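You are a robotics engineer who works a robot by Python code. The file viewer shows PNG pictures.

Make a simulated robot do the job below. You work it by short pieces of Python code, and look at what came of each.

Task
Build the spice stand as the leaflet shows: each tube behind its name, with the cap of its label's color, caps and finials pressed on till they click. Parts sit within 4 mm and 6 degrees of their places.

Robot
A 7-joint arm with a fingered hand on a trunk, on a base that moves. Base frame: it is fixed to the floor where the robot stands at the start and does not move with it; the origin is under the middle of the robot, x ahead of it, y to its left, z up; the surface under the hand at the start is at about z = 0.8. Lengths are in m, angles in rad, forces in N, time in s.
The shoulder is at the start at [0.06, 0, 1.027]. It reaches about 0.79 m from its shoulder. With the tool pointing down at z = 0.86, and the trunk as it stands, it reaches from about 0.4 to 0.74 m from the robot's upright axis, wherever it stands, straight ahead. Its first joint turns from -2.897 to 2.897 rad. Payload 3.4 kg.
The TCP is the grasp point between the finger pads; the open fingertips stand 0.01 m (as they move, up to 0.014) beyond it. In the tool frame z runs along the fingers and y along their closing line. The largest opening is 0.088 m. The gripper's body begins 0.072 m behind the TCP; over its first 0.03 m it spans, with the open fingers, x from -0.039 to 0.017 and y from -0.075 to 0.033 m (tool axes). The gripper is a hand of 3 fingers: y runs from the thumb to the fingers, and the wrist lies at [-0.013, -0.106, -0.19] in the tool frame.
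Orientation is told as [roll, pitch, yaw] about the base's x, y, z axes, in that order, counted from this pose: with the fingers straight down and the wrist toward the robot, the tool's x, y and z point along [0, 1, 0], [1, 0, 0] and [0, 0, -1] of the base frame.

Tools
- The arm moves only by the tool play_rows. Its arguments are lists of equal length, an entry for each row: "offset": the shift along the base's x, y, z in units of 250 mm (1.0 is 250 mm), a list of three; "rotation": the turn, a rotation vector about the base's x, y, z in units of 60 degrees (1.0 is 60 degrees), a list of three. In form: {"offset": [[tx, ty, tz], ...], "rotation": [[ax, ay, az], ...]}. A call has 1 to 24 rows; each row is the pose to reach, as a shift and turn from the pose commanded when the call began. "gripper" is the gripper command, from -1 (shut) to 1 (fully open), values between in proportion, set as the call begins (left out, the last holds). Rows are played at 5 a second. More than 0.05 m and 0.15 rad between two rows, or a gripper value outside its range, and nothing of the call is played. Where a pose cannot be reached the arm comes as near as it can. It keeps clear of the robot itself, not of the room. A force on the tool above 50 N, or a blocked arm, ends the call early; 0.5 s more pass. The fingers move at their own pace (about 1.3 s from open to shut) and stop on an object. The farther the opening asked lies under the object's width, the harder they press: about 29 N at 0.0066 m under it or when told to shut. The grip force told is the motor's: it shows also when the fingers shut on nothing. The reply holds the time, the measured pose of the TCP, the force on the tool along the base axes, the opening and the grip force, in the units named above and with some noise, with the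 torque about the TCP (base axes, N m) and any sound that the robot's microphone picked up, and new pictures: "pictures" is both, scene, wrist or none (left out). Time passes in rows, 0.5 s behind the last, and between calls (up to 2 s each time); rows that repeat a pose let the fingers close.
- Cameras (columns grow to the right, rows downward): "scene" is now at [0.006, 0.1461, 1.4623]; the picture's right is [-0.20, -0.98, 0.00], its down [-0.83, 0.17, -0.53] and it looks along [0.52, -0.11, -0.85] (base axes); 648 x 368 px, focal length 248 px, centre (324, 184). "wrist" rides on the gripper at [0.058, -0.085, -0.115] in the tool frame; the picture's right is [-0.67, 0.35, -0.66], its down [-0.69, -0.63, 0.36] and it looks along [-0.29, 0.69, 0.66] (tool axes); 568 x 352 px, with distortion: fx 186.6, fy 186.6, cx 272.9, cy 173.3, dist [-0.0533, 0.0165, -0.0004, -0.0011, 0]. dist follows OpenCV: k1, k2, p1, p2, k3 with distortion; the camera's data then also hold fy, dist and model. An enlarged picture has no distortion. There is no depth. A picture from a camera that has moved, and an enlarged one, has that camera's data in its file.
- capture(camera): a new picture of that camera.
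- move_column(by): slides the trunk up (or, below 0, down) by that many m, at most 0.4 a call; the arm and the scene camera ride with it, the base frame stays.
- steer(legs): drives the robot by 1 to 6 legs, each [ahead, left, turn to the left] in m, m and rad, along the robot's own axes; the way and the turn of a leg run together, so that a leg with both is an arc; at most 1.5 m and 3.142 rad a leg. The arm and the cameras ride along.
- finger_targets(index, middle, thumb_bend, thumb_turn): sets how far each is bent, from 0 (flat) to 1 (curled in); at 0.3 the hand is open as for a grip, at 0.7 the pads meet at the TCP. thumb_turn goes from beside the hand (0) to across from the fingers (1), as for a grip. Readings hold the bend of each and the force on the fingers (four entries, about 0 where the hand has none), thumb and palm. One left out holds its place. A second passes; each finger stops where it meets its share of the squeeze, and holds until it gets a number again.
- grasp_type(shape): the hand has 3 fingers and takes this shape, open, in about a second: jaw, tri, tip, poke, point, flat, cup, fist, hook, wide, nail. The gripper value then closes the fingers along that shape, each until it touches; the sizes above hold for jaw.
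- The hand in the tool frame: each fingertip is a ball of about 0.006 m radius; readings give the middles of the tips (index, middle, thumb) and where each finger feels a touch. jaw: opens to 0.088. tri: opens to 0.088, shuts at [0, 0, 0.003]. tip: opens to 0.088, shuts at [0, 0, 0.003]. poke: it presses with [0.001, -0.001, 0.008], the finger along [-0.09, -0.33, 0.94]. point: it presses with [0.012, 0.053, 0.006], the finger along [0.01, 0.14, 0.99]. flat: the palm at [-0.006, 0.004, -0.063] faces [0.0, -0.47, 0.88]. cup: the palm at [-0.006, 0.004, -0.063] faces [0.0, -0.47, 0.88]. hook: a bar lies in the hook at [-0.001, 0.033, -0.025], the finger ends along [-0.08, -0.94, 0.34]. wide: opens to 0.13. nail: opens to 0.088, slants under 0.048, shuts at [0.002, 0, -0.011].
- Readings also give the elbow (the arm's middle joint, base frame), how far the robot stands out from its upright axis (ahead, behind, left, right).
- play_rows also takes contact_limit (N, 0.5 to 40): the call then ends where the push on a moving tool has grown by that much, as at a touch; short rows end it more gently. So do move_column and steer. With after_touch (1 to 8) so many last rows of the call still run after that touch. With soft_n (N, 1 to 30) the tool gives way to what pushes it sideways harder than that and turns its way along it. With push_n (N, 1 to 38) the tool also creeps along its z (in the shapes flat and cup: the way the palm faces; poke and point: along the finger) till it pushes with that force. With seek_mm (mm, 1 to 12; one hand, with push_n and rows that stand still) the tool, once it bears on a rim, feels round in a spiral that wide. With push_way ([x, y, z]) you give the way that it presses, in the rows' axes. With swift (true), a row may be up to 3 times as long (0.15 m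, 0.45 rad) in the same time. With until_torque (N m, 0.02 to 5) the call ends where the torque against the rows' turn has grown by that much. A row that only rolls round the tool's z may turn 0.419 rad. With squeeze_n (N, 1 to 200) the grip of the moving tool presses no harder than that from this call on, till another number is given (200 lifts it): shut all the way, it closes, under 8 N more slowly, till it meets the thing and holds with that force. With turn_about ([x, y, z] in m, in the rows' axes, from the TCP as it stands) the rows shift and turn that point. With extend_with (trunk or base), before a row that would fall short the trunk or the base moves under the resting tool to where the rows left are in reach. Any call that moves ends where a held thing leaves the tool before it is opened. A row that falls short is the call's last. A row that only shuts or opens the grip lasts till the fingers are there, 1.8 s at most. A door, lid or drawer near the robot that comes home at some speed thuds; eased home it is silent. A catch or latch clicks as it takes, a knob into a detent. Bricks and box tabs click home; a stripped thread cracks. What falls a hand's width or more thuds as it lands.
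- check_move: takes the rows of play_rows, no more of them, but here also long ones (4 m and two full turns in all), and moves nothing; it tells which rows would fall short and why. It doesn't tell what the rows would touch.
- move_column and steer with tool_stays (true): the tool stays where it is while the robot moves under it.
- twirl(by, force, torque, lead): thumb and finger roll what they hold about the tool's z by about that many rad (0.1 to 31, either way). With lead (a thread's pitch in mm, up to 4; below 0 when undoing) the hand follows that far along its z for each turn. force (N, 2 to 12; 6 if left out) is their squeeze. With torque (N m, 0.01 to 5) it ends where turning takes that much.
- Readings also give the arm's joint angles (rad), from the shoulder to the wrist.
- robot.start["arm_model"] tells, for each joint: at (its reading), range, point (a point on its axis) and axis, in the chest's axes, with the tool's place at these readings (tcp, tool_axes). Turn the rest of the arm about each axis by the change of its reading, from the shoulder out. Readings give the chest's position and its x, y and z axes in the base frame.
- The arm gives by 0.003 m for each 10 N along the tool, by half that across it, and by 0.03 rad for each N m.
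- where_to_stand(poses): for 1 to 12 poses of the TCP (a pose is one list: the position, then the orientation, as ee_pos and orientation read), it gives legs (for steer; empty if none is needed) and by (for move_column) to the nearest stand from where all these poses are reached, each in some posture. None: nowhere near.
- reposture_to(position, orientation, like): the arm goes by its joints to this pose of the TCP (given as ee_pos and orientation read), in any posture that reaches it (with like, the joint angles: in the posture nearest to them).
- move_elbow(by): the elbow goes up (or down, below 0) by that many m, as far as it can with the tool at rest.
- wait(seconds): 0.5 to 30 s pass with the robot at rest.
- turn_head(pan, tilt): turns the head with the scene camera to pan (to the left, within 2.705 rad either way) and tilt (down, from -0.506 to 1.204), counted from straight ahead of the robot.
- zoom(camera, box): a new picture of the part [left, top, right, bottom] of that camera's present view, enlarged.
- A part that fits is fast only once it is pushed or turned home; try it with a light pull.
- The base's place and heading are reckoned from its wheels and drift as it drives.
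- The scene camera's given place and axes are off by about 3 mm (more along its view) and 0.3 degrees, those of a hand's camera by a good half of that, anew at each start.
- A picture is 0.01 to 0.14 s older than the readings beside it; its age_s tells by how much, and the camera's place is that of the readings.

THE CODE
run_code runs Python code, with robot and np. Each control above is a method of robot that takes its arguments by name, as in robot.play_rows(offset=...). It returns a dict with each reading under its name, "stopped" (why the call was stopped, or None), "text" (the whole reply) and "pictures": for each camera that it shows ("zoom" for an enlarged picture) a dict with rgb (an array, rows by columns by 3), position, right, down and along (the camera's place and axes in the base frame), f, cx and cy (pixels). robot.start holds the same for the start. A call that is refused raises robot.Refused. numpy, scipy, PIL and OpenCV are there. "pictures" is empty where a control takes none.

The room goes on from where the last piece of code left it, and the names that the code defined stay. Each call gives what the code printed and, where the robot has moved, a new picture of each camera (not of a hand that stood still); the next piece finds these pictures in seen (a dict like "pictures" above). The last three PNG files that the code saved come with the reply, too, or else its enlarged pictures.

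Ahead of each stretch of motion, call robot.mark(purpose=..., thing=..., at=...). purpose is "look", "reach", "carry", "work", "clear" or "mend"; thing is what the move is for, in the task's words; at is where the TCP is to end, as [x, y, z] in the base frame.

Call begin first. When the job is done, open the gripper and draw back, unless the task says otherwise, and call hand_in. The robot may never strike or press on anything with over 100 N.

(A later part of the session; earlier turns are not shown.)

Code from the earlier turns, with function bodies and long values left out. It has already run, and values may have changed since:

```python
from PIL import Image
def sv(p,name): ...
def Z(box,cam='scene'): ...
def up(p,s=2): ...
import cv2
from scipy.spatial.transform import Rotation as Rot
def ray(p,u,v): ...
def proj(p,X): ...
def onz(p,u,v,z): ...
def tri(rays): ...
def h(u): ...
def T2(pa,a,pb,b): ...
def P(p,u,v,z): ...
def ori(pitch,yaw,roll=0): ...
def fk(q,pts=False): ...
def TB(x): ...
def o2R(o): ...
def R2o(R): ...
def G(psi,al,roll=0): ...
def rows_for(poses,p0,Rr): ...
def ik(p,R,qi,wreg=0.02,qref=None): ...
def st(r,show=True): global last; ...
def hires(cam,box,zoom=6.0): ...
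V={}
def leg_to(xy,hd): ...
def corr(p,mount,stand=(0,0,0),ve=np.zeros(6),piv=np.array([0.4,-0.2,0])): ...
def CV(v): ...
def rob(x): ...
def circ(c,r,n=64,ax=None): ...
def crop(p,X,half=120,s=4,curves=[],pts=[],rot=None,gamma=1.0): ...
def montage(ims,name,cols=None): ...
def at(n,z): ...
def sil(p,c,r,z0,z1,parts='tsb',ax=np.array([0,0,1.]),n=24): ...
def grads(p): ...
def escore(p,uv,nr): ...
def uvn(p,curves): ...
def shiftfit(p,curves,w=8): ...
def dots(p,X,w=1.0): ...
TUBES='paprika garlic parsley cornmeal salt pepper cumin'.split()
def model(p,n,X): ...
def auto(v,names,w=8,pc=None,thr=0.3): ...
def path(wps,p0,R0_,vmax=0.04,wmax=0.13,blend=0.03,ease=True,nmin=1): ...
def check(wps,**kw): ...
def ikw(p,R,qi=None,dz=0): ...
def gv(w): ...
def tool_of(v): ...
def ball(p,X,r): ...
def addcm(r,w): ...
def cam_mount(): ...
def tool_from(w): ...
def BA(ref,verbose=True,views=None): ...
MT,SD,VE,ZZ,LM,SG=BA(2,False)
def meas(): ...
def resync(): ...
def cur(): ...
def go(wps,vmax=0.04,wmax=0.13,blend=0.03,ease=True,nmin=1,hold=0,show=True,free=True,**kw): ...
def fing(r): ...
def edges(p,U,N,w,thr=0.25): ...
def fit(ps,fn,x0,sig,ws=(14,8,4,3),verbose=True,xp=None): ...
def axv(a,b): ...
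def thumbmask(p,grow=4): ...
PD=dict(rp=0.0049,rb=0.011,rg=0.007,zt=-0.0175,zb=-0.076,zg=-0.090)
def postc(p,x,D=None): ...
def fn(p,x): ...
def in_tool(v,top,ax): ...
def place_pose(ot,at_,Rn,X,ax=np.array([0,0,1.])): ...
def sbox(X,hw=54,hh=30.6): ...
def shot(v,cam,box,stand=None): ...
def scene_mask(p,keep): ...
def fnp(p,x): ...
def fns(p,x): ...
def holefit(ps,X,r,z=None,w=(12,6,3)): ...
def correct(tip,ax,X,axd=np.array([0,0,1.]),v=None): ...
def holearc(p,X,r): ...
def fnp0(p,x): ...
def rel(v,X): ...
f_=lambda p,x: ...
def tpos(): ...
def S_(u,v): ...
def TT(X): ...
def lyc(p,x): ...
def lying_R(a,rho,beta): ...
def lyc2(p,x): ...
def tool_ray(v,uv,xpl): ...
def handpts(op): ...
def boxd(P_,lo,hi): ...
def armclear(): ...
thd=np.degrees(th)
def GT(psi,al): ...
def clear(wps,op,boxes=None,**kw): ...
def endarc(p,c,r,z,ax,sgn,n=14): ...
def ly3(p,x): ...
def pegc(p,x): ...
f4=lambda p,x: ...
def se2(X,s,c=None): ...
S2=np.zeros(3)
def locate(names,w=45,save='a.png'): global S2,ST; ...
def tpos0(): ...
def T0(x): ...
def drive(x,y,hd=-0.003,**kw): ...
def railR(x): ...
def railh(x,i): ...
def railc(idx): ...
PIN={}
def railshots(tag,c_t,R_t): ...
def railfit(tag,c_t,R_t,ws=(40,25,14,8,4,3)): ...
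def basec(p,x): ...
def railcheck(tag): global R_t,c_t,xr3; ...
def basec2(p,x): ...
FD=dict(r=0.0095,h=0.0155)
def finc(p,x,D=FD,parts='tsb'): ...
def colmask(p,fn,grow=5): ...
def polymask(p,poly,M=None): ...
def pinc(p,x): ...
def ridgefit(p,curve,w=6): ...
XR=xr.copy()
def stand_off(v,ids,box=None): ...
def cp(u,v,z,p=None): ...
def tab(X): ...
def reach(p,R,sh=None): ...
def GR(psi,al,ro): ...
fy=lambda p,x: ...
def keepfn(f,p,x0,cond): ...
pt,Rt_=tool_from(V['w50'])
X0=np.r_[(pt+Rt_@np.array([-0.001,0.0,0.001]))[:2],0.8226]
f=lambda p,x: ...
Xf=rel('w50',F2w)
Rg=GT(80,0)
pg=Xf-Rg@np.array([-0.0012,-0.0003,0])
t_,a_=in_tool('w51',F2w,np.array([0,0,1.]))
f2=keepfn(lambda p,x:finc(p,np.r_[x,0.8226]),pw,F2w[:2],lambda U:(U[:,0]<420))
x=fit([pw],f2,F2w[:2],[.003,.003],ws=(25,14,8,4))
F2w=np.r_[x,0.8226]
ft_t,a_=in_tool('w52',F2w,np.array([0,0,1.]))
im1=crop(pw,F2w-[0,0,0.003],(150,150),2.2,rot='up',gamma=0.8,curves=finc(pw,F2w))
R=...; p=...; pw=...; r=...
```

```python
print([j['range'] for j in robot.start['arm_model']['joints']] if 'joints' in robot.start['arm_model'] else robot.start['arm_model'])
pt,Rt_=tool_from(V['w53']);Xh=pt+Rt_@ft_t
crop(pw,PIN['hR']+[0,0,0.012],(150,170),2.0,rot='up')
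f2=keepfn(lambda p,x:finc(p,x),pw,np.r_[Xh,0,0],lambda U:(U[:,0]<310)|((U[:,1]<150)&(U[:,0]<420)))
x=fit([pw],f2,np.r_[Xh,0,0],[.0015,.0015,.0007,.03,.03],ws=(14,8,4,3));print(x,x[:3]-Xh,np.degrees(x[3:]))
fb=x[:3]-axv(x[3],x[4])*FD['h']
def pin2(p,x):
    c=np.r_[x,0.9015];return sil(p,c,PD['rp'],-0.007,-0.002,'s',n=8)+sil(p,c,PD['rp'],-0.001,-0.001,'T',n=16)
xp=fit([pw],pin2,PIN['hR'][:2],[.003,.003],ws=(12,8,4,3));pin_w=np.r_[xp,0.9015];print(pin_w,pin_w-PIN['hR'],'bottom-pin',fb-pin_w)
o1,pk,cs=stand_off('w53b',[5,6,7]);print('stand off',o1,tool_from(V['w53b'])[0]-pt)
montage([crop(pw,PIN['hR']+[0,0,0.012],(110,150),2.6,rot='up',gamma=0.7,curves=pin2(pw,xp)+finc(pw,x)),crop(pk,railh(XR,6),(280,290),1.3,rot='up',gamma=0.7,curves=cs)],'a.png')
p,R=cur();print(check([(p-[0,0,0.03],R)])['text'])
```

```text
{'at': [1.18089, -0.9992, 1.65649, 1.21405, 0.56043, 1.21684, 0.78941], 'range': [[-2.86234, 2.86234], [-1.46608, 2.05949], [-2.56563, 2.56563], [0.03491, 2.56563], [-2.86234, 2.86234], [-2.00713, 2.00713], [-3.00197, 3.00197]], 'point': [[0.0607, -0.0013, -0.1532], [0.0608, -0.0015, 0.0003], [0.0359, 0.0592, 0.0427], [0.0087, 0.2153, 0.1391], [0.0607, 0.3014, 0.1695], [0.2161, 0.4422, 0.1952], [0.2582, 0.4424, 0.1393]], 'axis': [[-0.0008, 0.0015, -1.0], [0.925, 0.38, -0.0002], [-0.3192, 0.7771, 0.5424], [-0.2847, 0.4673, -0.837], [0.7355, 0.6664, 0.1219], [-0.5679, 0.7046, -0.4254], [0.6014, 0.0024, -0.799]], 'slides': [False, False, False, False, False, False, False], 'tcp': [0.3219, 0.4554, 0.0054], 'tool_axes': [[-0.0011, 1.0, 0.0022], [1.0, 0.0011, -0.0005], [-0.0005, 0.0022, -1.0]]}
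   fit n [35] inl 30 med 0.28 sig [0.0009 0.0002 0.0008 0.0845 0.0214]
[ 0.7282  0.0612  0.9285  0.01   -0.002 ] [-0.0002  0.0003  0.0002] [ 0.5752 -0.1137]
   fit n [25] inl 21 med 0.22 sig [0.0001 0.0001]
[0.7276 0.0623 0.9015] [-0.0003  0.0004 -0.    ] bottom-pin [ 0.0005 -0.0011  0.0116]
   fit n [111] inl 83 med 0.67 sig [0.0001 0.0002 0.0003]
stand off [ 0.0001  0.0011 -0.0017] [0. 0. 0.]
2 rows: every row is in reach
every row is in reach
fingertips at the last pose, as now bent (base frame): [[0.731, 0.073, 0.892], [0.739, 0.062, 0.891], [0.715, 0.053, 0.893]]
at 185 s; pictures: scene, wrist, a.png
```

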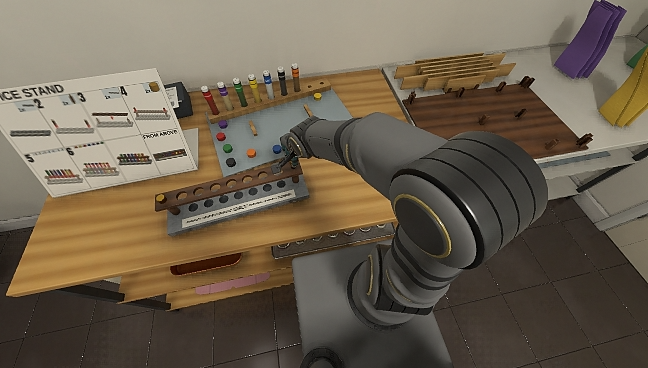

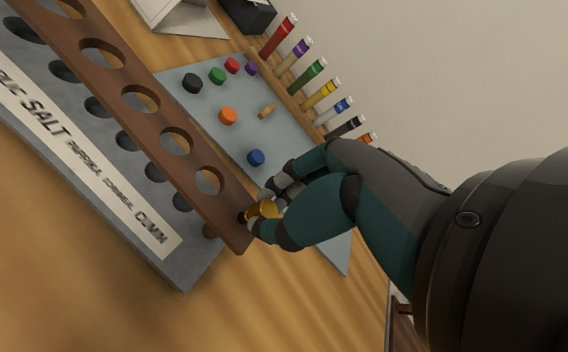

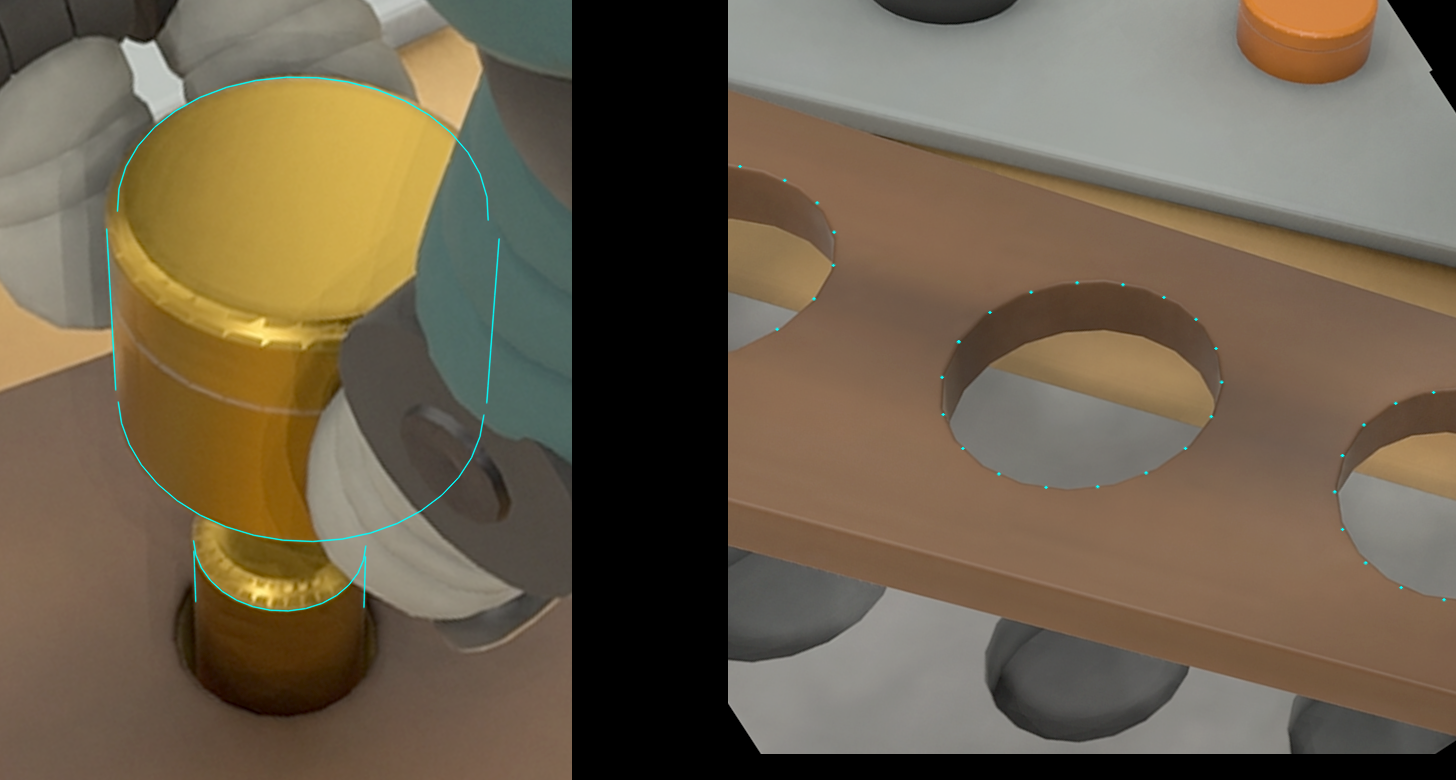

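```python
p,R=cur();d=np.array([0.0005,0.0013,0])
r=go([(p+d-[0,0,0.005],R),(p+d-[0,0,0.020],R)],vmax=0.004,blend=0.003,contact_limit=3.5);fing(r)
pw=shot('w54','wrist',[210,182,304,240])
pt,Rt_=tool_from(V['w54']);Xh=pt+Rt_@ft_t
crop(pw,Xh-[0,0,0.008],(150,150),2.0,rot='up')
f2=keepfn(lambda p,x:finc(p,x),pw,np.r_[Xh,0,0],lambda U:(U[:,0]<310)|((U[:,1]<190)&(U[:,0]<420)))
x=fit([pw],f2,np.r_[Xh,0,0],[.0015,.0015,.0007,.05,.05],ws=(14,8,4,3));fb=x[:3]-axv(x[3],x[4])*FD['h']
o2,pk,cs=stand_off('w54b',[5,6,7]);print('tilt',np.degrees(x[3:]),'stand off',o2,'bottom-pin',fb-(PIN['hR']+o2+[0.0005,-0.0005,0]))
montage([crop(pw,Xh-[0,0,0.008],(130,130),2.6,rot='up',gamma=0.7,curves=finc(pw,x))],'a.png')
```

```text
t: 186.8 | stopped: None | ee_pos: [0.7267, 0.0638, 0.9053] | orientation: [0.0, 0.003, 0.688] | force: [0.0, -0.3, -0.9] | moment: [-0.01, 0.0, 0.0] | finger_gap: 0.012 | finger_force: 9.3 | finger forces: [5.3, 4.6, 0.0, 0.1, 8.8, 0.0] | joint angles: [0.344, 0.009, 0.73, 2.339, -0.433, 0.173, 0.513] | chest position: [0.4007, -0.2377, 1.0284] | robot x, y, heading: [0.3991, -0.2365, 0.41]
   >> touch: [[0.0041, 0.0083, 0.0027], [-0.0067, 0.0061, 0.0033], [0.0004, -0.0095, 0.0023]] / joints allow a turn about the tool's z of: [0.0, 0.0] / stops so far: 1
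   meas-cmd mm [0.6 0.3 0.4] deg [-0.06  0.07  0.1 ]
   tips [[0.005, 0.0113, 0.0024], [-0.0096, 0.0107, 0.0036], [0.0004, -0.0142, 0.0025]] bend [0.65, 0.66, 0.62, 1.0]
   fit n [36] inl 30 med 0.15 sig [0.0007 0.0003 0.0011 0.0872 0.0238]
   fit n [105] inl 88 med 0.5 sig [0.0001 0.0002 0.0002]
tilt [ 4.2852 -0.1212] stand off [-0.0007  0.002  -0.0012] bottom-pin [-0.0004  0.0002 -0.0061]
at 187 s; pictures: scene, wrist, a.png
```

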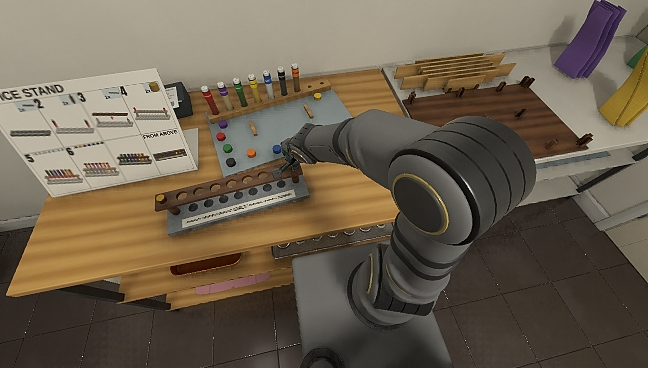

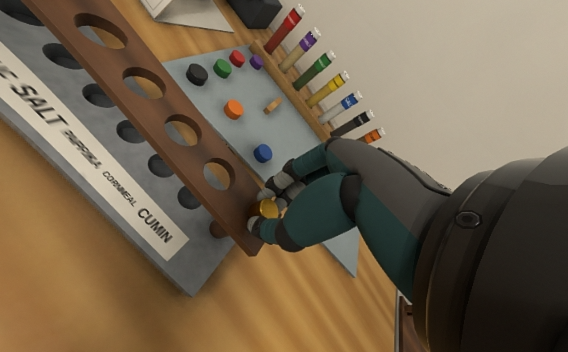

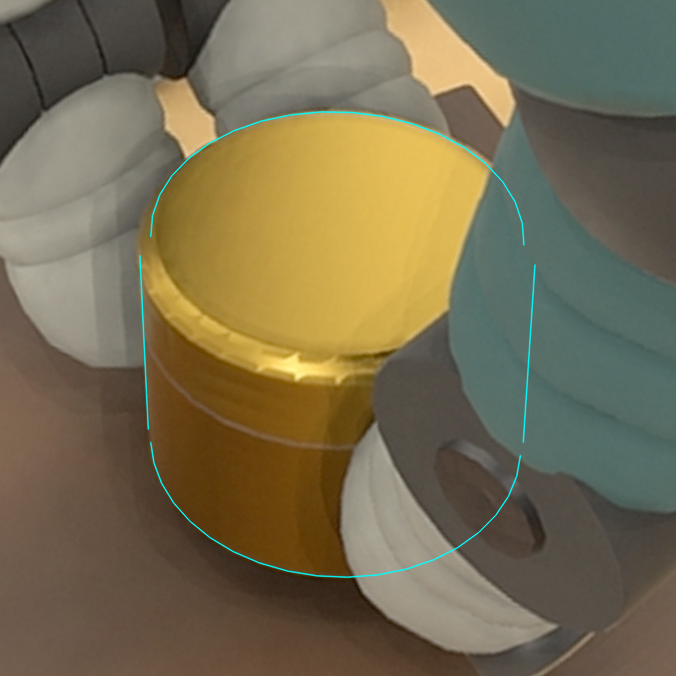

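```python
p,R=cur()
robot.mark(purpose='work',thing='finial 2',at=list(p-[0,0,0.003]))
r=go([(p,R)],hold=6,push_n=15);fing(r)
pw=shot('w55','wrist',[210,182,304,240])
pt,Rt_=tool_from(V['w55']);Xh=pt+Rt_@ft_t
montage([crop(pw,Xh-[0,0,0.008],(130,130),2.6,rot='up',gamma=0.7)],'a.png')
```

```text
t: 188.6 | stopped: None | ee_pos: [0.7258, 0.0648, 0.9004] | orientation: [-0.001, 0.0, 0.687] | force: [0.6, -1.0, 10.5] | moment: [-0.04, 0.09, 0.04] | finger_gap: 0.0136 | finger_force: 13.6 | finger forces: [9.5, 8.6, 0.0, 0.1, 20.0, 0.0] | joint angles: [0.326, 0.033, 0.719, 2.337, -0.574, 0.161, 0.651] | chest position: [0.4005, -0.2401, 1.0283] | robot x, y, heading: [0.3991, -0.2365, 0.41]
   >> mean force: [0.67, -1.82, 13.55] / touch: [[0.0044, 0.0083, 0.0031], [-0.0075, 0.0073, 0.0051], [0.0014, -0.0138, 0.0048]] / joints allow a turn about the tool's z of: [0.0, 0.0] / heard: snap / stops so far: 1
   meas-cmd mm [ 0.5  1.8 -4.3] deg [ 0.12 -0.12  0.09]
   tips [[0.004, 0.0102, 0.0017], [-0.0099, 0.009, 0.0029], [0.0001, -0.0144, 0.0025]] bend [0.68, 0.68, 0.61, 1.0]
at 189 s; pictures: scene, wrist, a.png
```

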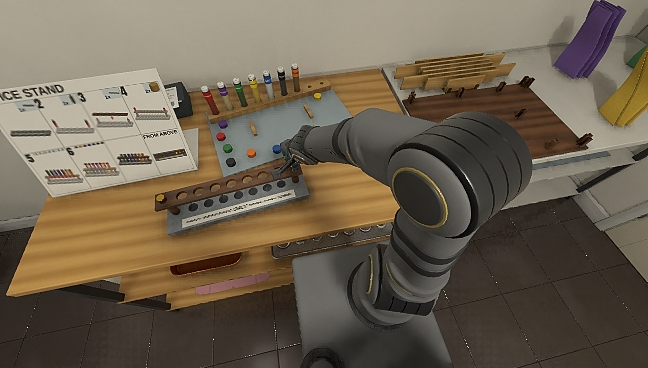

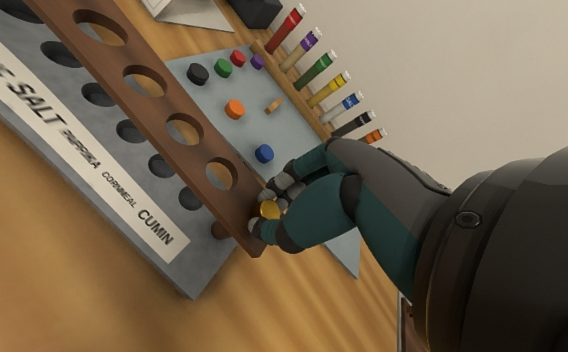

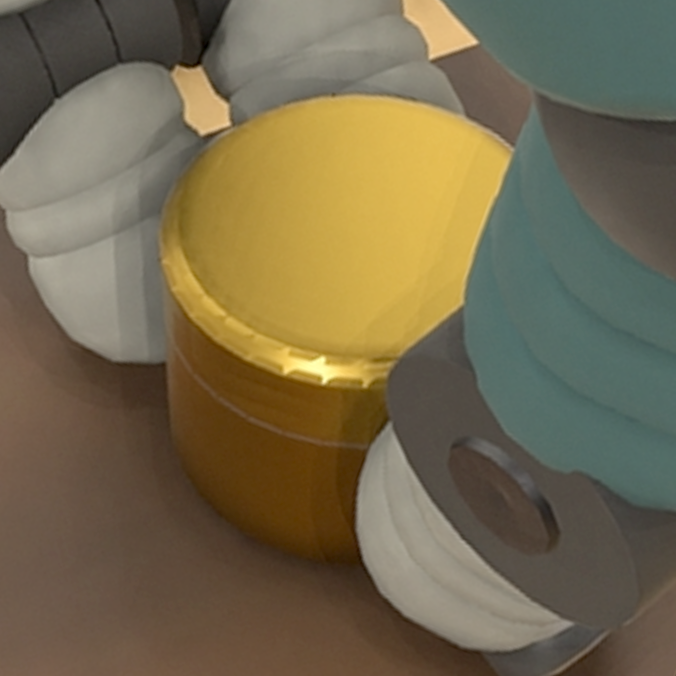

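```python
p,R=cur()
r=go([(p+[0,0,0.0078],R)],nmin=3,hold=2,free=False);fing(r)
pw=shot('w56','wrist',[210,182,304,240])
pt,Rt_=tool_from(V['w56']);Xh=pt+Rt_@ft_t
montage([crop(pw,Xh-[0,0,0.008],(130,130),2.6,rot='up',gamma=0.7)],'a.png')
```

```text
t: 189.6 | stopped: None | ee_pos: [0.7272, 0.0627, 0.9053] | orientation: [-0.001, 0.0, 0.686] | force: [0.2, 0.3, -0.9] | moment: [-0.01, -0.02, -0.01] | finger_gap: 0.0113 | finger_force: 9.4 | finger forces: [5.2, 5.3, 0.0, 0.0, 8.5, 0.1] | joint angles: [0.349, 0.0, 0.733, 2.342, -0.414, 0.169, 0.497] | chest position: [0.4001, -0.2386, 1.0291] | robot x, y, heading: [0.3991, -0.2365, 0.41]
   >> mean force: [0.22, 0.13, -1.54] / touch: [[0.0039, 0.0066, 0.0035], [-0.0072, 0.0072, 0.0049], [-0.0003, -0.0114, 0.0021]] / joints allow a turn about the tool's z of: [0.0, 0.0] / stops so far: 1
   meas-cmd mm [ 0.7 -2.5 -2.9] deg [-0.09 -0.04 -0.09]
   tips [[0.0055, 0.0114, 0.003], [-0.0087, 0.0098, 0.0035], [-0.0001, -0.0153, 0.003]] bend [0.66, 0.67, 0.63, 1.0]
at 190 s; pictures: scene, wrist, a.png
```

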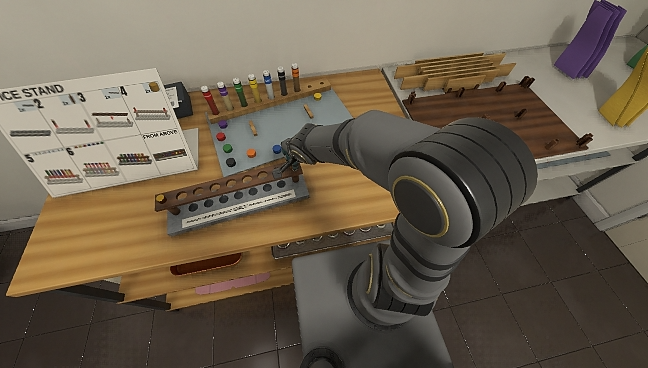

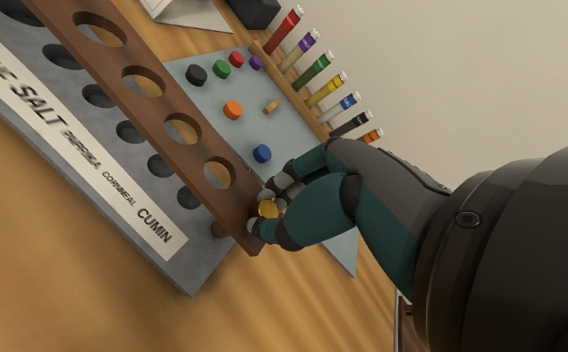

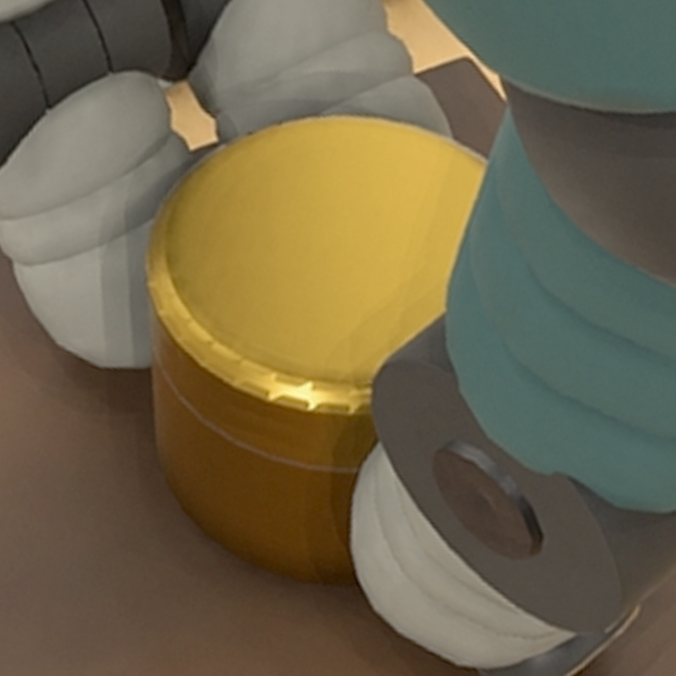

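```python
resync();p,R=cur()
robot.mark(purpose='clear',thing='finial 2',at=list(p+[0,0,0.05]))
r=go([(p-[0,0,0.0005],R)],gripper=gv(0.034),hold=1,free=False);fing(r);resync()
pw=shot('w57','wrist',[210,182,304,240])
x=fit([pw],lambda p,x:finc(p,x,parts='tlb'),PIN['hR']+[0,0,0.007],[.003,.003,.003],ws=(25,14,8,4));o2,pk,cs=stand_off('w57b',[5,6,7]);print(x,x-PIN['hR'],o2)
ph=shot('w57h','wrist',[225,125,385,270])
pt,Rt_=tool_from(V['w57h']);H_,rr=handpts(r['finger_gap']+0.0)
im=ph['rgb'].copy();print(im.shape)
for h,q in list(zip(H_,rr))[:11]:
    X=pt+Rt_@h;u=proj(ph,X)[0];d=np.linalg.norm(X-ph['position']);cv2.circle(im,tuple(np.round(u).astype(int)),int(ph['f']*q/d),(0,255,255),1,cv2.LINE_AA)
Image.fromarray(im).save('a.png')
p=robot.capture(camera='scene')['pictures']['scene'];uv=proj(corr(p,MT['scene']),np.array([LM[n] for n in TUBES]))
ps_=shot('s57','scene',[uv[:,0].min()-10,uv[:,1].min()-8,uv[:,0].max()+10,uv[:,1].max()+32])
Image.fromarray(ps_['rgb']).resize((ps_['rgb'].shape[1]*2,ps_['rgb'].shape[0]*2),Image.BICUBIC).save('b.png')
```

```text
t: 191.2 | stopped: None | ee_pos: [0.727, 0.0629, 0.9056] | orientation: [0.0, 0.002, 0.686] | force: [-0.3, -0.3, 0.4] | moment: [-0.03, 0.03, -0.01] | finger_gap: 0.0325 | finger_force: 0.1 | finger forces: [0.0, 0.0, 0.1, 0.0, 0.0, 0.0] | joint angles: [0.347, 0.0, 0.733, 2.342, -0.41, 0.171, 0.496] | chest position: [0.3999, -0.2387, 1.0291] | robot x, y, heading: [0.3991, -0.2365, 0.41]
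   >> joints allow a turn about the tool's z of: [0.0, 0.0] / stops so far: 1
   meas-cmd mm [-0.2  0.2  0.8] deg [-0.01  0.08 -0.  ]
   tips [[0.0042, 0.0235, 0.003], [-0.0091, 0.0228, 0.0023], [-0.0004, -0.0236, 0.0024]] bend [0.55, 0.54, 0.55, 1.0]
   fit n [50] inl 33 med 0.63 sig [0.0007 0.0001 0.0009]
   fit n [109] inl 72 med 0.84 sig [0.0002 0.0002 0.0003]
[0.7289 0.063  0.9076] [0.001  0.0011 0.0061] [ 0.0009  0.0019 -0.0022]
(870, 966, 3)
at 191 s; pictures: scene, wrist, a.png, b.png
```

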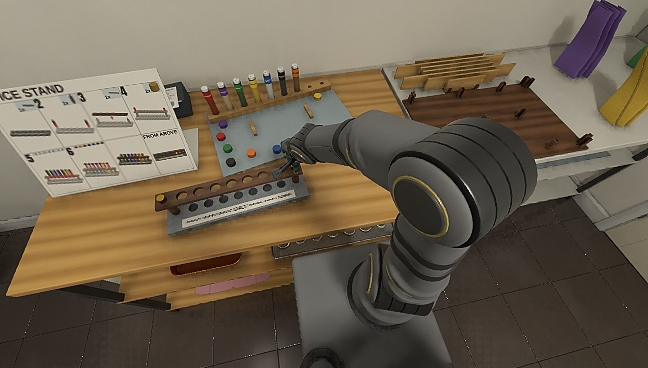

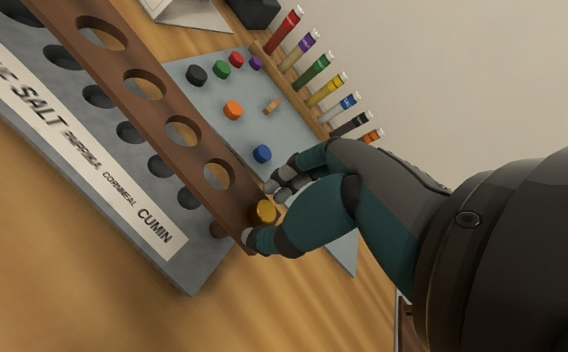

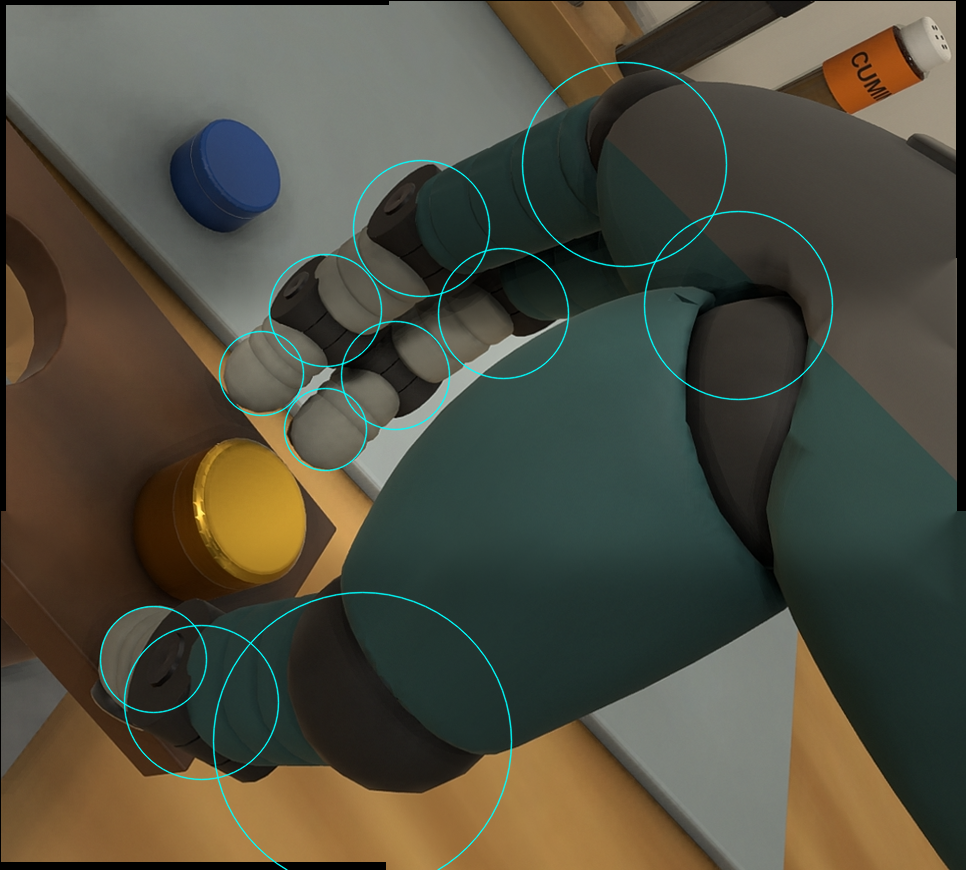

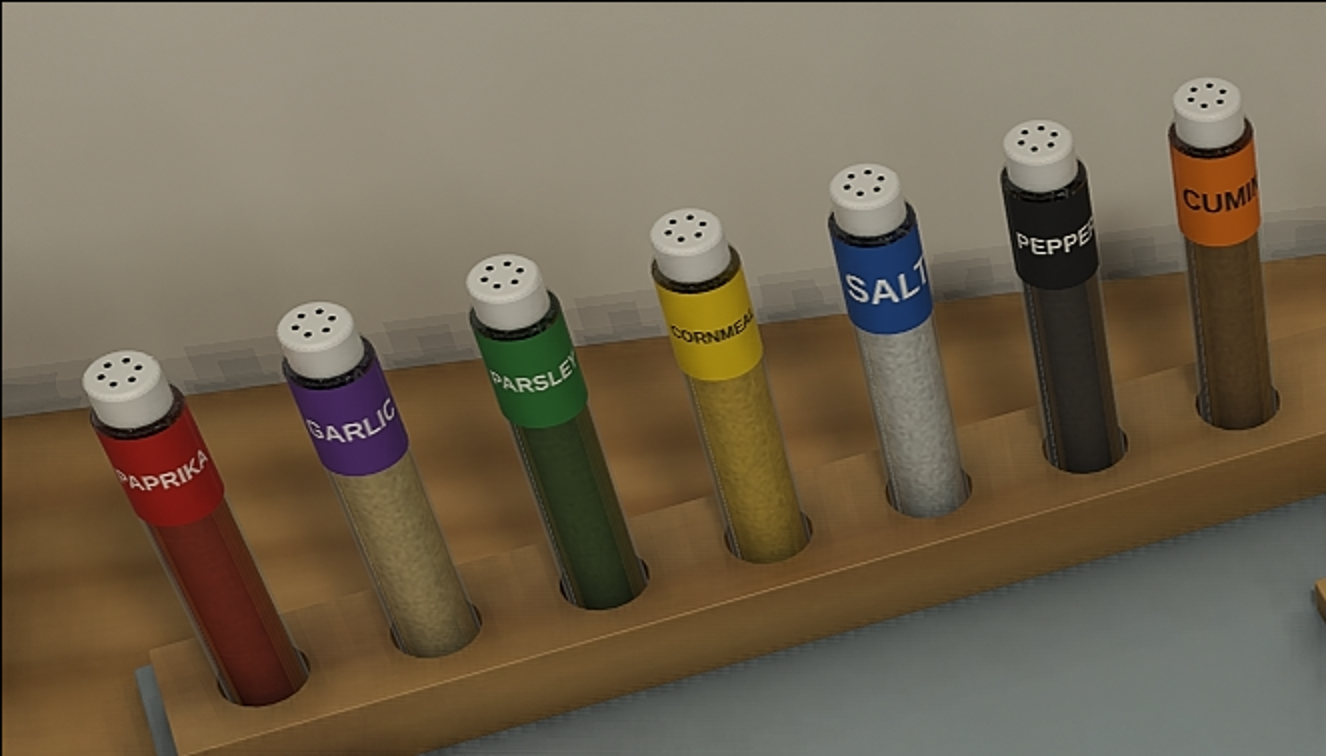

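```python
# tube shape from the scene zoom
def tubec(p,x,D):
    ax=axv(x[3],x[4]) if len(x)>3 else np.array([0,0,1.]);c=np.array(x[:3])
    return sil(p,c,D['rn']-0.0004,0,-0.0004,'t',ax,14)+sil(p,c,D['rn'],-D['hn']+0.005,-0.002,'s',ax,4)+sil(p,c,D['rn'],-D['hn'],0,'b',ax,12)+sil(p,c,D['r'],-D['l1']+0.002,-D['l0']-0.002,'s',ax,8)+sil(p,c,D['r'],-D['l1'],0,'b',ax,12)
TD=dict(rn=0.0105,hn=0.012,r=0.0125,l0=0.014,l1=0.043)
ns=['paprika','garlic','parsley','cornmeal','salt','cumin']
def ff(p,x):
    D=dict(rn=x[2],hn=x[3],r=x[4],l0=0.015,l1=x[5]);return sum([tubec(p,LM[n]+[x[0],x[1],0],D) for n in ns],[])
x=fit([ps_],ff,[0,0,0.0105,0.012,0.0125,0.043],[.002,.002,.001,.003,.001,.005],ws=(18,12,8,6));print(x)
TD=dict(rn=x[2],hn=x[3],r=x[4],l0=0.015,l1=x[5])
montage([crop(ps_,LM['cornmeal']-[0,0,0.04],(230,150),3,curves=ff(ps_,x))],'a.png')
print({n:tab(LM[n]).round(4) for n in TUBES}); print([tab(LM['h%d'%i]).round(4) for i in range(1,8)]);print([tab(railh(XR,i)).round(4) for i in range(1,8)])
```

```text
   fit n [369] inl 351 med 0.13 sig [0.0003 0.0002 0.0002 0.0004 0.0001 0.0003]
[0.0001 0.0001 0.0098 0.0106 0.0125 0.0412]
{'paprika': array([ 1.0265, -0.002 ,  0.9393]), 'garlic': array([ 1.0377, -0.0532,  0.9393]), 'parsley': array([ 1.049 , -0.1044,  0.9393]), 'cornmeal': array([ 1.0601, -0.1557,  0.9393]), 'salt': array([ 1.0714, -0.207 ,  0.9393]), 'pepper': array([ 1.0824, -0.2582,  0.9393]), 'cumin': array([ 1.0938, -0.3094,  0.9393])}
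[array([0.6551, 0.0582, 0.8226]), array([0.6598, 0.0155, 0.8226]), array([ 0.6645, -0.0272,  0.8226]), array([ 0.6691, -0.0698,  0.8226]), array([ 0.6738, -0.1126,  0.8226]), array([ 0.6785, -0.1552,  0.8226]), array([ 0.6831, -0.1979,  0.8226])]
[array([0.6558, 0.0578, 0.8932]), array([0.6601, 0.0151, 0.8932]), array([ 0.6644, -0.0277,  0.8932]), array([ 0.6687, -0.0704,  0.8932]), array([ 0.6729, -0.1131,  0.8932]), array([ 0.6773, -0.1558,  0.8932]), array([ 0.6815, -0.1985,  0.8932])]
at 191 s; pictures: a.png
```

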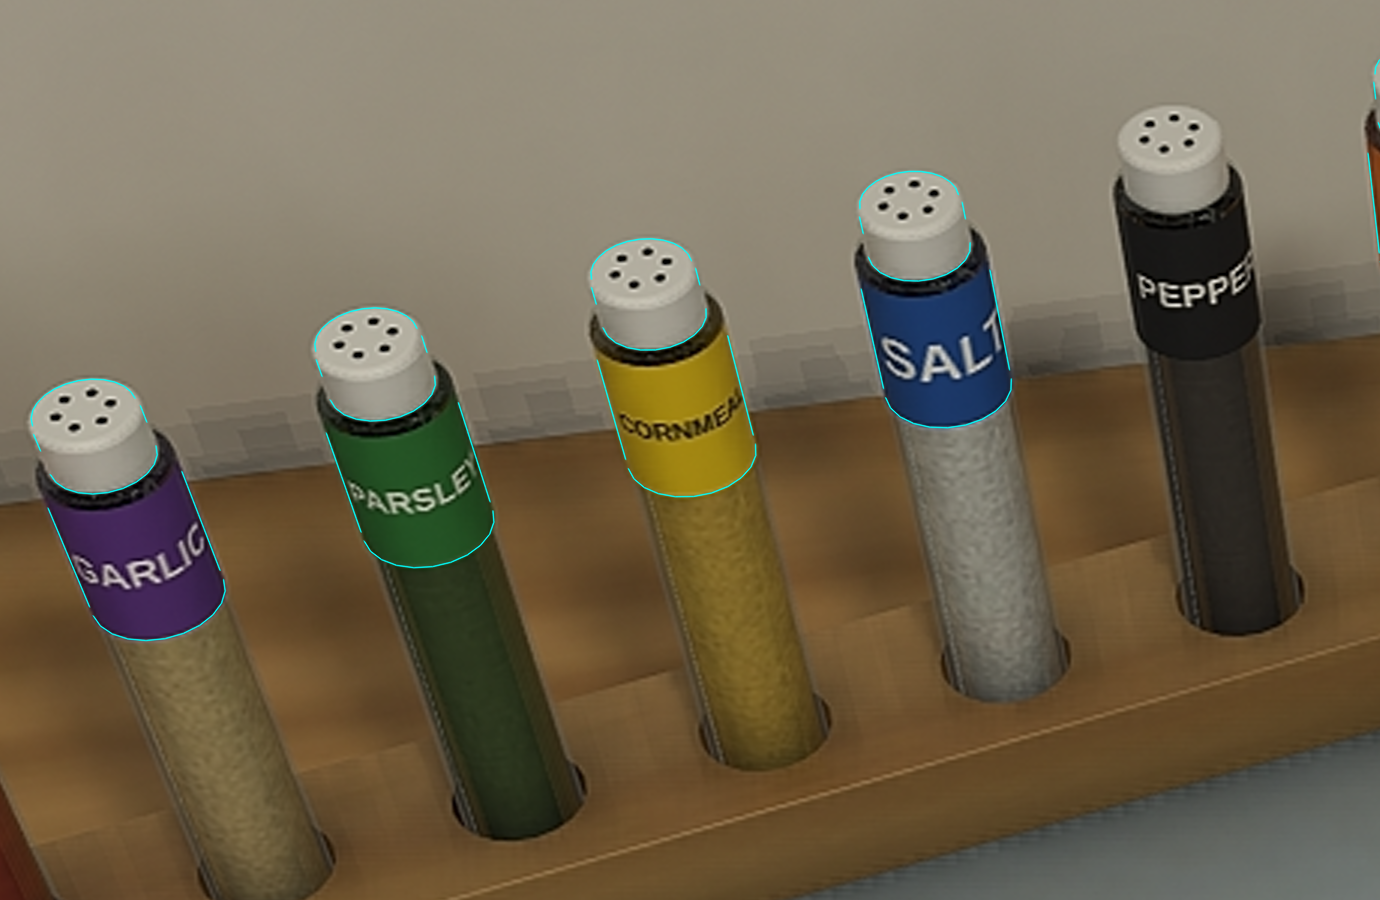

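```python
NR,NS=12.35,6.2
def dense(op):
    H,r=handpts(op);P_=[];Q=[];lab=[]
    for nm,ch in (('idx',[0,2,4,6]),('mid',[1,3,5,7]),('thumb',[8,9,10,12]),('body',[6,11,12,14,15]),('body',[7,11]),('cam',[12,13])):
        for a,b in zip(ch[:-1],ch[1:]):
            for t in np.linspace(0,1,6):
                P_.append(H[a]*(1-t)+H[b]*t);Q.append((r[a]*(1-t)+r[b]*t) if nm!='cam' else 0.02);lab.append(nm)
    return np.array(P_),np.array(Q),np.array(lab)
def cyld(P_,c,r,ztop,zbot=0.8):
    dr=np.maximum(np.linalg.norm(P_[:,:2]-np.array(c)[:2],axis=1)-r,0);dz=np.maximum(np.maximum(P_[:,2]-ztop,zbot-P_[:,2]),0);return np.hypot(dr,dz)
def tubed(P_,c): return np.minimum(cyld(P_,c,0.0125,c[2]-0.0106),cyld(P_,c,0.0098,c[2]))
AXT=np.array([0,-0.0005,0.002])
def loc_clear(beta,al,dep,op,obs):
    # local frame: x away, y left; tube top at origin z=1
    R=G(beta,al);p=np.array([0,0,1-dep])-R@AXT;p[2]=1-dep;H,r,lab=dense(op);W_=p+H@R.T
    return {k:round(float((f(W_)-r).min()*1000),1) for k,f in obs.items()}
rack=dict(L=lambda P_:tubed(P_,[0,0.0524,1]),R=lambda P_:tubed(P_,[0,-0.0524,1]))
std=dict(L=lambda P_:tubed(P_,[0,0.0429,1]),R=lambda P_:tubed(P_,[0,-0.0429,1]),fL=lambda P_:cyld(P_,[0,0.045],0.01,1-0.027),fR=lambda P_:cyld(P_,[0,-0.045],0.01,1-0.027),rail=lambda P_:boxd(P_,[-0.024,-1,0],[0.024,1,1-0.0425]))
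for al in (80,72,65):
    for b in (-10,-5,0,5,10,15,20):
        print(al,b,'rack',loc_clear(b,al,0.020,0.031,rack),'stand',loc_clear(b,al,0.020,0.029,std))
```

```text
80 -10 rack {'L': 0.1, 'R': 3.7} stand {'L': -6.9, 'R': -3.3, 'fL': 2.1, 'fR': 2.4, 'rail': 4.1}
80 -5 rack {'L': 2.6, 'R': 1.5} stand {'L': -4.6, 'R': -5.9, 'fL': 3.5, 'fR': -0.5, 'rail': 4.0}
80 0 rack {'L': 4.9, 'R': -0.5} stand {'L': -2.3, 'R': -8.1, 'fL': 5.0, 'fR': -3.1, 'rail': 3.9}
80 5 rack {'L': 7.3, 'R': -2.8} stand {'L': -0.2, 'R': -8.9, 'fL': 6.5, 'fR': -5.4, 'rail': 3.9}
80 10 rack {'L': 9.4, 'R': -5.4} stand {'L': 1.5, 'R': -9.4, 'fL': 7.9, 'fR': -7.7, 'rail': 3.9}
80 15 rack {'L': 11.2, 'R': -8.3} stand {'L': 3.0, 'R': -9.7, 'fL': 9.1, 'fR': -9.1, 'rail': 3.9}
80 20 rack {'L': 12.6, 'R': -9.9} stand {'L': 4.2, 'R': -9.9, 'fL': 10.0, 'fR': -9.7, 'rail': 3.9}
72 -10 rack {'L': -0.2, 'R': 3.1} stand {'L': -7.1, 'R': -4.1, 'fL': 3.4, 'fR': 3.4, 'rail': 5.4}
72 -5 rack {'L': 2.5, 'R': 1.0} stand {'L': -4.8, 'R': -6.5, 'fL': 4.4, 'fR': 0.5, 'rail': 5.4}
72 0 rack {'L': 4.6, 'R': -1.0} stand {'L': -2.5, 'R': -8.5, 'fL': 5.6, 'fR': -2.3, 'rail': 5.4}
72 5 rack {'L': 7.1, 'R': -3.4} stand {'L': -0.4, 'R': -9.1, 'fL': 6.9, 'fR': -4.8, 'rail': 5.4}
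72 10 rack {'L': 9.3, 'R': -5.9} stand {'L': 1.5, 'R': -9.1, 'fL': 8.0, 'fR': -7.0, 'rail': 5.4}
72 15 rack {'L': 11.1, 'R': -8.0} stand {'L': 3.0, 'R': -9.7, 'fL': 9.0, 'fR': -9.1, 'rail': 5.4}
72 20 rack {'L': 12.5, 'R': -9.7} stand {'L': 4.2, 'R': -10.0, 'fL': 9.9, 'fR': -9.1, 'rail': 5.4}
65 -10 rack {'L': -0.6, 'R': 2.5} stand {'L': -7.3, 'R': -4.8, 'fL': 4.3, 'fR': 4.1, 'rail': 6.4}
65 -5 rack {'L': 2.1, 'R': 0.6} stand {'L': -5.2, 'R': -7.1, 'fL': 5.1, 'fR': 1.2, 'rail': 6.4}
65 0 rack {'L': 4.3, 'R': -1.5} stand {'L': -2.8, 'R': -8.8, 'fL': 6.0, 'fR': -1.7, 'rail': 6.4}
65 5 rack {'L': 6.7, 'R': -3.8} stand {'L': -0.6, 'R': -8.8, 'fL': 7.0, 'fR': -4.3, 'rail': 6.4}
65 10 rack {'L': 9.0, 'R': -5.6} stand {'L': 1.3, 'R': -9.4, 'fL': 8.0, 'fR': -6.6, 'rail': 6.4}
65 15 rack {'L': 10.9, 'R': -7.2} stand {'L': 2.9, 'R': -9.8, 'fL': 9.0, 'fR': -8.1, 'rail': 6.4}
65 20 rack {'L': 12.5, 'R': -10.0} stand {'L': 4.2, 'R': -10.0, 'fL': 9.8, 'fR': -8.5, 'rail': 6.4}
at 191 s; pictures: none, as the robot has not moved
```

```python
def GS(beta,al=80,ref=NR): return G(ref+beta+thd+np.degrees(S2[2]),al)
def arm(r=None):
    r=r or last;e=np.array(r['elbow']);q=np.array(r['joint angles']);chs=np.array(r['chest position']);Rh=Rot.from_euler('z',r['robot x, y, heading'][2]).as_matrix()
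    P_=fk(q,True)[2]@Rh.T+chs;print('   elbow(table)',tab(e).round(3),'links',[tab(x).round(3).tolist() for x in P_[[1,3,4,5]]])
print(S2,thd,tpos0())
p,R=cur();Rg=GS(-6)
wps=[(p+[0,0,0.04],R),(T0([0.78,-0.26,0.985]),GR(60,35,0)),(T0([0.96,-0.275,0.975]),Rg)]
r=check(wps);print(r['text'])
q=None
for p_,R_ in path(wps,*cur())[::2]:
    q,e,er,P_=ikw(p_,R_,q);print(q.round(2),round(e,4),tab(P_[3]).round(3))
```

```text
[ 0.0021  0.0012 -0.0037] 24.29601919482824 [ 0.2652 -0.3815 -0.0103]
20 rows: every row is in reach
every row is in reach
fingertips at the last pose, as now bent (base frame): [[1.004, 0.127, 0.979], [1.001, 0.125, 0.966], [0.979, 0.167, 0.975]]
[ 0.35 -0.06  0.73  2.32 -0.13  0.23  0.23] 0.0 [ 0.343 -0.369  1.291]
[ 0.39 -0.1   0.71  2.27  0.06  0.25  0.2 ] 0.0 [ 0.335 -0.366  1.291]
[ 0.42 -0.06  0.71  2.25  0.02  0.19  0.44] 0.0 [ 0.344 -0.37   1.291]
[ 0.44 -0.02  0.71  2.22 -0.23  0.14  0.9 ] 0.0 [ 0.354 -0.375  1.29 ]
[ 0.44  0.02  0.7   2.18 -0.79  0.13  1.66] 0.0 [ 0.365 -0.381  1.289]
[ 0.41  0.15  0.72  2.16 -1.94  0.29  2.97] 0.0 [ 0.394 -0.392  1.283]
[ 0.78  0.68  1.3   2.09 -2.21  0.89  3.  ] 0.0001 [ 0.47  -0.486  1.225]
[ 0.69  1.13  1.39  1.96 -2.51  1.3   3.  ] 0.0 [ 0.529 -0.513  1.135]
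[ 0.55  1.45  1.46  1.75 -2.82  1.53  3.  ] 0.0 [ 0.563 -0.495  1.056]
[ 0.38  1.53  1.51  1.46 -2.86  1.58  3.  ] 0.0066 [ 0.58  -0.453  1.039]
at 191 s; pictures: scene, wrist
```

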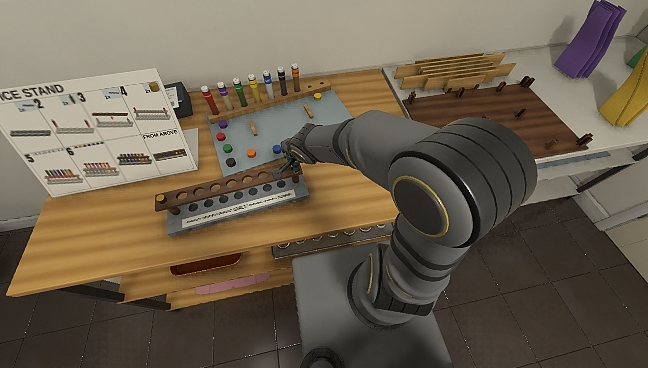

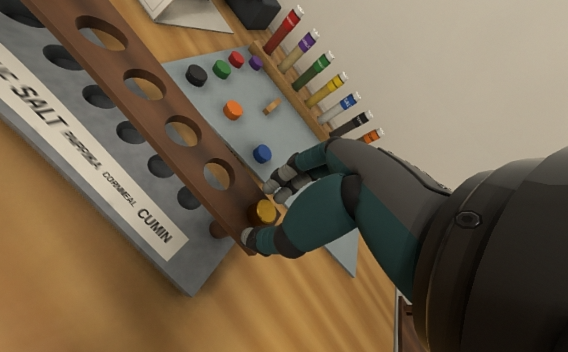

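```python
def fkw(q):
    chs=np.array(last['chest position']);Rh=Rot.from_euler('z',last['robot x, y, heading'][2]).as_matrix();p,R=fk(q);return Rh@p+chs,Rh@R
def jpath(qa,qb,n=8,off=None):
    o=[]
    for t in np.linspace(0,1,n+1)[1:]: o.append(fkw(np.array(qa)*(1-t)+np.array(qb)*t))
    return o
pre=T0([0.96,-0.275,0.975])
for qi in ([0,0.7,0,1.3,0,-1,0.5],[0.2,0.7,0.5,1.3,0.3,-1,0]):
    qg,e,er,P_=ikw(pre,Rg,np.array(qi,float));print(qg.round(2),e,tab(P_[3]).round(3))
dy=T0([0,0.17,0])-T0([0,0,0])+T0([-0.007,0,0])-T0([0,0,0])
q=qg
for nm,p_,R_ in [('parsley',LM['parsley']-[0,0,0.02],Rg),('pepper',LM['pepper']-[0,0,0.02],GS(-5)),('garlic',LM['garlic']-[0,0,0.02],GS(10)),('paprika',LM['paprika']-[0,0,0.02],GS(10)),('mid',T0([0.85,-0.02,1.015]),GS(0)),('h1up',LM['h1']+[0,0,0.185],GS(0,ref=NS)),('h1',LM['h1']+[0,0,0.092],GS(0,ref=NS)),('h2',LM['h2']+[0,0,0.092],GS(8,ref=NS)),('h3',LM['h3']+[0,0,0.092],GS(10,ref=NS)),('h4',LM['h4']+[0,0,0.092],GS(6,ref=NS))]:
    q,e,er,P_=ikw(p_-dy,R_,q);print(nm,q.round(2),round(e,4),(tab(P_[3]+dy)).round(3),round(reach(p_-dy,R_),3))
q1,_,_,_=ikw(cur()[0]+[0,0,0.04],cur()[1]);qg,e,er,P_=ikw(pre,Rg,np.array([0.2,0.7,0.5,1.3,0.3,-1,0]))
for p_,R_ in jpath(q1,qg): print(tab(p_).round(3),R_[:,2].round(2))
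```

```text
[-0.38  0.86  0.08  1.43  1.21 -1.06  0.64] 3.946769919356777e-06 [ 0.53  -0.305  1.173]
[-0.05  0.94  0.55  1.43  0.96 -1.26  0.53] 2.697677808892907e-06 [ 0.553 -0.358  1.158]
parsley [-0.24  1.53  0.56  0.43  0.93 -0.99  0.19] 0.0 [ 0.569 -0.139  1.011] 0.572
pepper [ 0.06  1.5   0.54  0.48  0.81 -0.72  0.26] 0.0 [ 0.581 -0.216  1.018] 0.571
garlic [-0.12  1.32  0.56  0.89  0.69 -0.88  0.44] 0.0 [ 0.575 -0.171  1.065] 0.545
paprika [-0.24  1.38  0.57  0.77  0.77 -0.93  0.36] 0.0 [ 0.569 -0.139  1.051] 0.554
mid [-0.22  0.65  0.57  1.78  1.13 -1.37  0.61] 0.0 [ 0.492 -0.161  1.219] 0.413
h1up [-0.65  0.61  0.66  1.93  1.57 -1.85  0.8 ] 0.0 [ 0.444 -0.097  1.228] 0.383
h1 [-0.65  0.92  0.65  1.87  1.44 -1.92  1.  ] 0.0 [ 0.486 -0.066  1.165] 0.394
h2 [-0.54  0.77  0.63  2.17  1.33 -1.79  1.09] 0.0 [ 0.483 -0.097  1.196] 0.329
h3 [-0.44  0.69  0.6   2.34  1.25 -1.73  1.17] 0.0 [ 0.481 -0.12   1.212] 0.288
h4 [-0.37  0.65  0.58  2.42  1.25 -1.71  1.21] 0.0 [ 0.482 -0.135  1.219] 0.269
[ 0.738 -0.193  0.975] [ 0.01  0.29 -0.96]
[ 0.788 -0.163  1.006] [ 0.04  0.53 -0.85]
[ 0.836 -0.151  1.033] [ 0.12  0.71 -0.69]
[ 0.881 -0.156  1.049] [ 0.23  0.82 -0.53]
[ 0.919 -0.176  1.051] [ 0.38  0.84 -0.38]
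[ 0.947 -0.205  1.037] [ 0.55  0.79 -0.27]
[ 0.962 -0.24   1.011] [ 0.71  0.67 -0.2 ]
[ 0.96  -0.275  0.975] [ 0.85  0.5  -0.17]
at 191 s; pictures: none, as the robot has not moved
```

```python
p,R=cur();qg,e,er,P_=ikw(pre,Rg,np.array([0.0,0.7,0.35,1.3,0.6,-1,0.4]))
wps=[(p+[0,0,0.04],R)]+jpath(q1,qg)[:-1]+[(pre,Rg)]
r=check(wps)
if 'every row' in r['text']:
    robot.mark(purpose='reach',thing='parsley tube',at=list(pre))
    r=go(wps,gripper=gv(0.031),squeeze_n=6,vmax=0.04,wmax=0.14);arm()
```

```text
20 rows: every row is in reach
t: 195.4 | stopped: None | ee_pos: [0.9896, 0.1451, 0.9758] | orientation: [1.395, -0.002, -1.036] | force: [0.2, 0.4, -0.4] | moment: [0.02, 0.03, -0.05] | finger_gap: 0.0309 | finger_force: 0.1 | finger forces: [0.0, 0.0, 0.1, 0.1, 0.0, 0.0] | joint angles: [0.037, 0.984, 0.684, 1.433, 0.876, -1.316, 0.476] | chest position: [0.4005, -0.2384, 1.0286] | robot x, y, heading: [0.3991, -0.2365, 0.41]
   >> joints allow a turn about the tool's z of: [3.665, -6.283] / stops so far: 1
   meas-cmd mm [0.3 0.7 0.9] deg [-0.12  0.02  0.16]
   elbow(table) [ 0.556 -0.376  1.149] links [[0.326, -0.386, 1.029], [0.559, -0.375, 1.151], [0.641, -0.32, 1.117], [0.761, -0.193, 0.998]]
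at 195 s; pictures: scene, wrist
```

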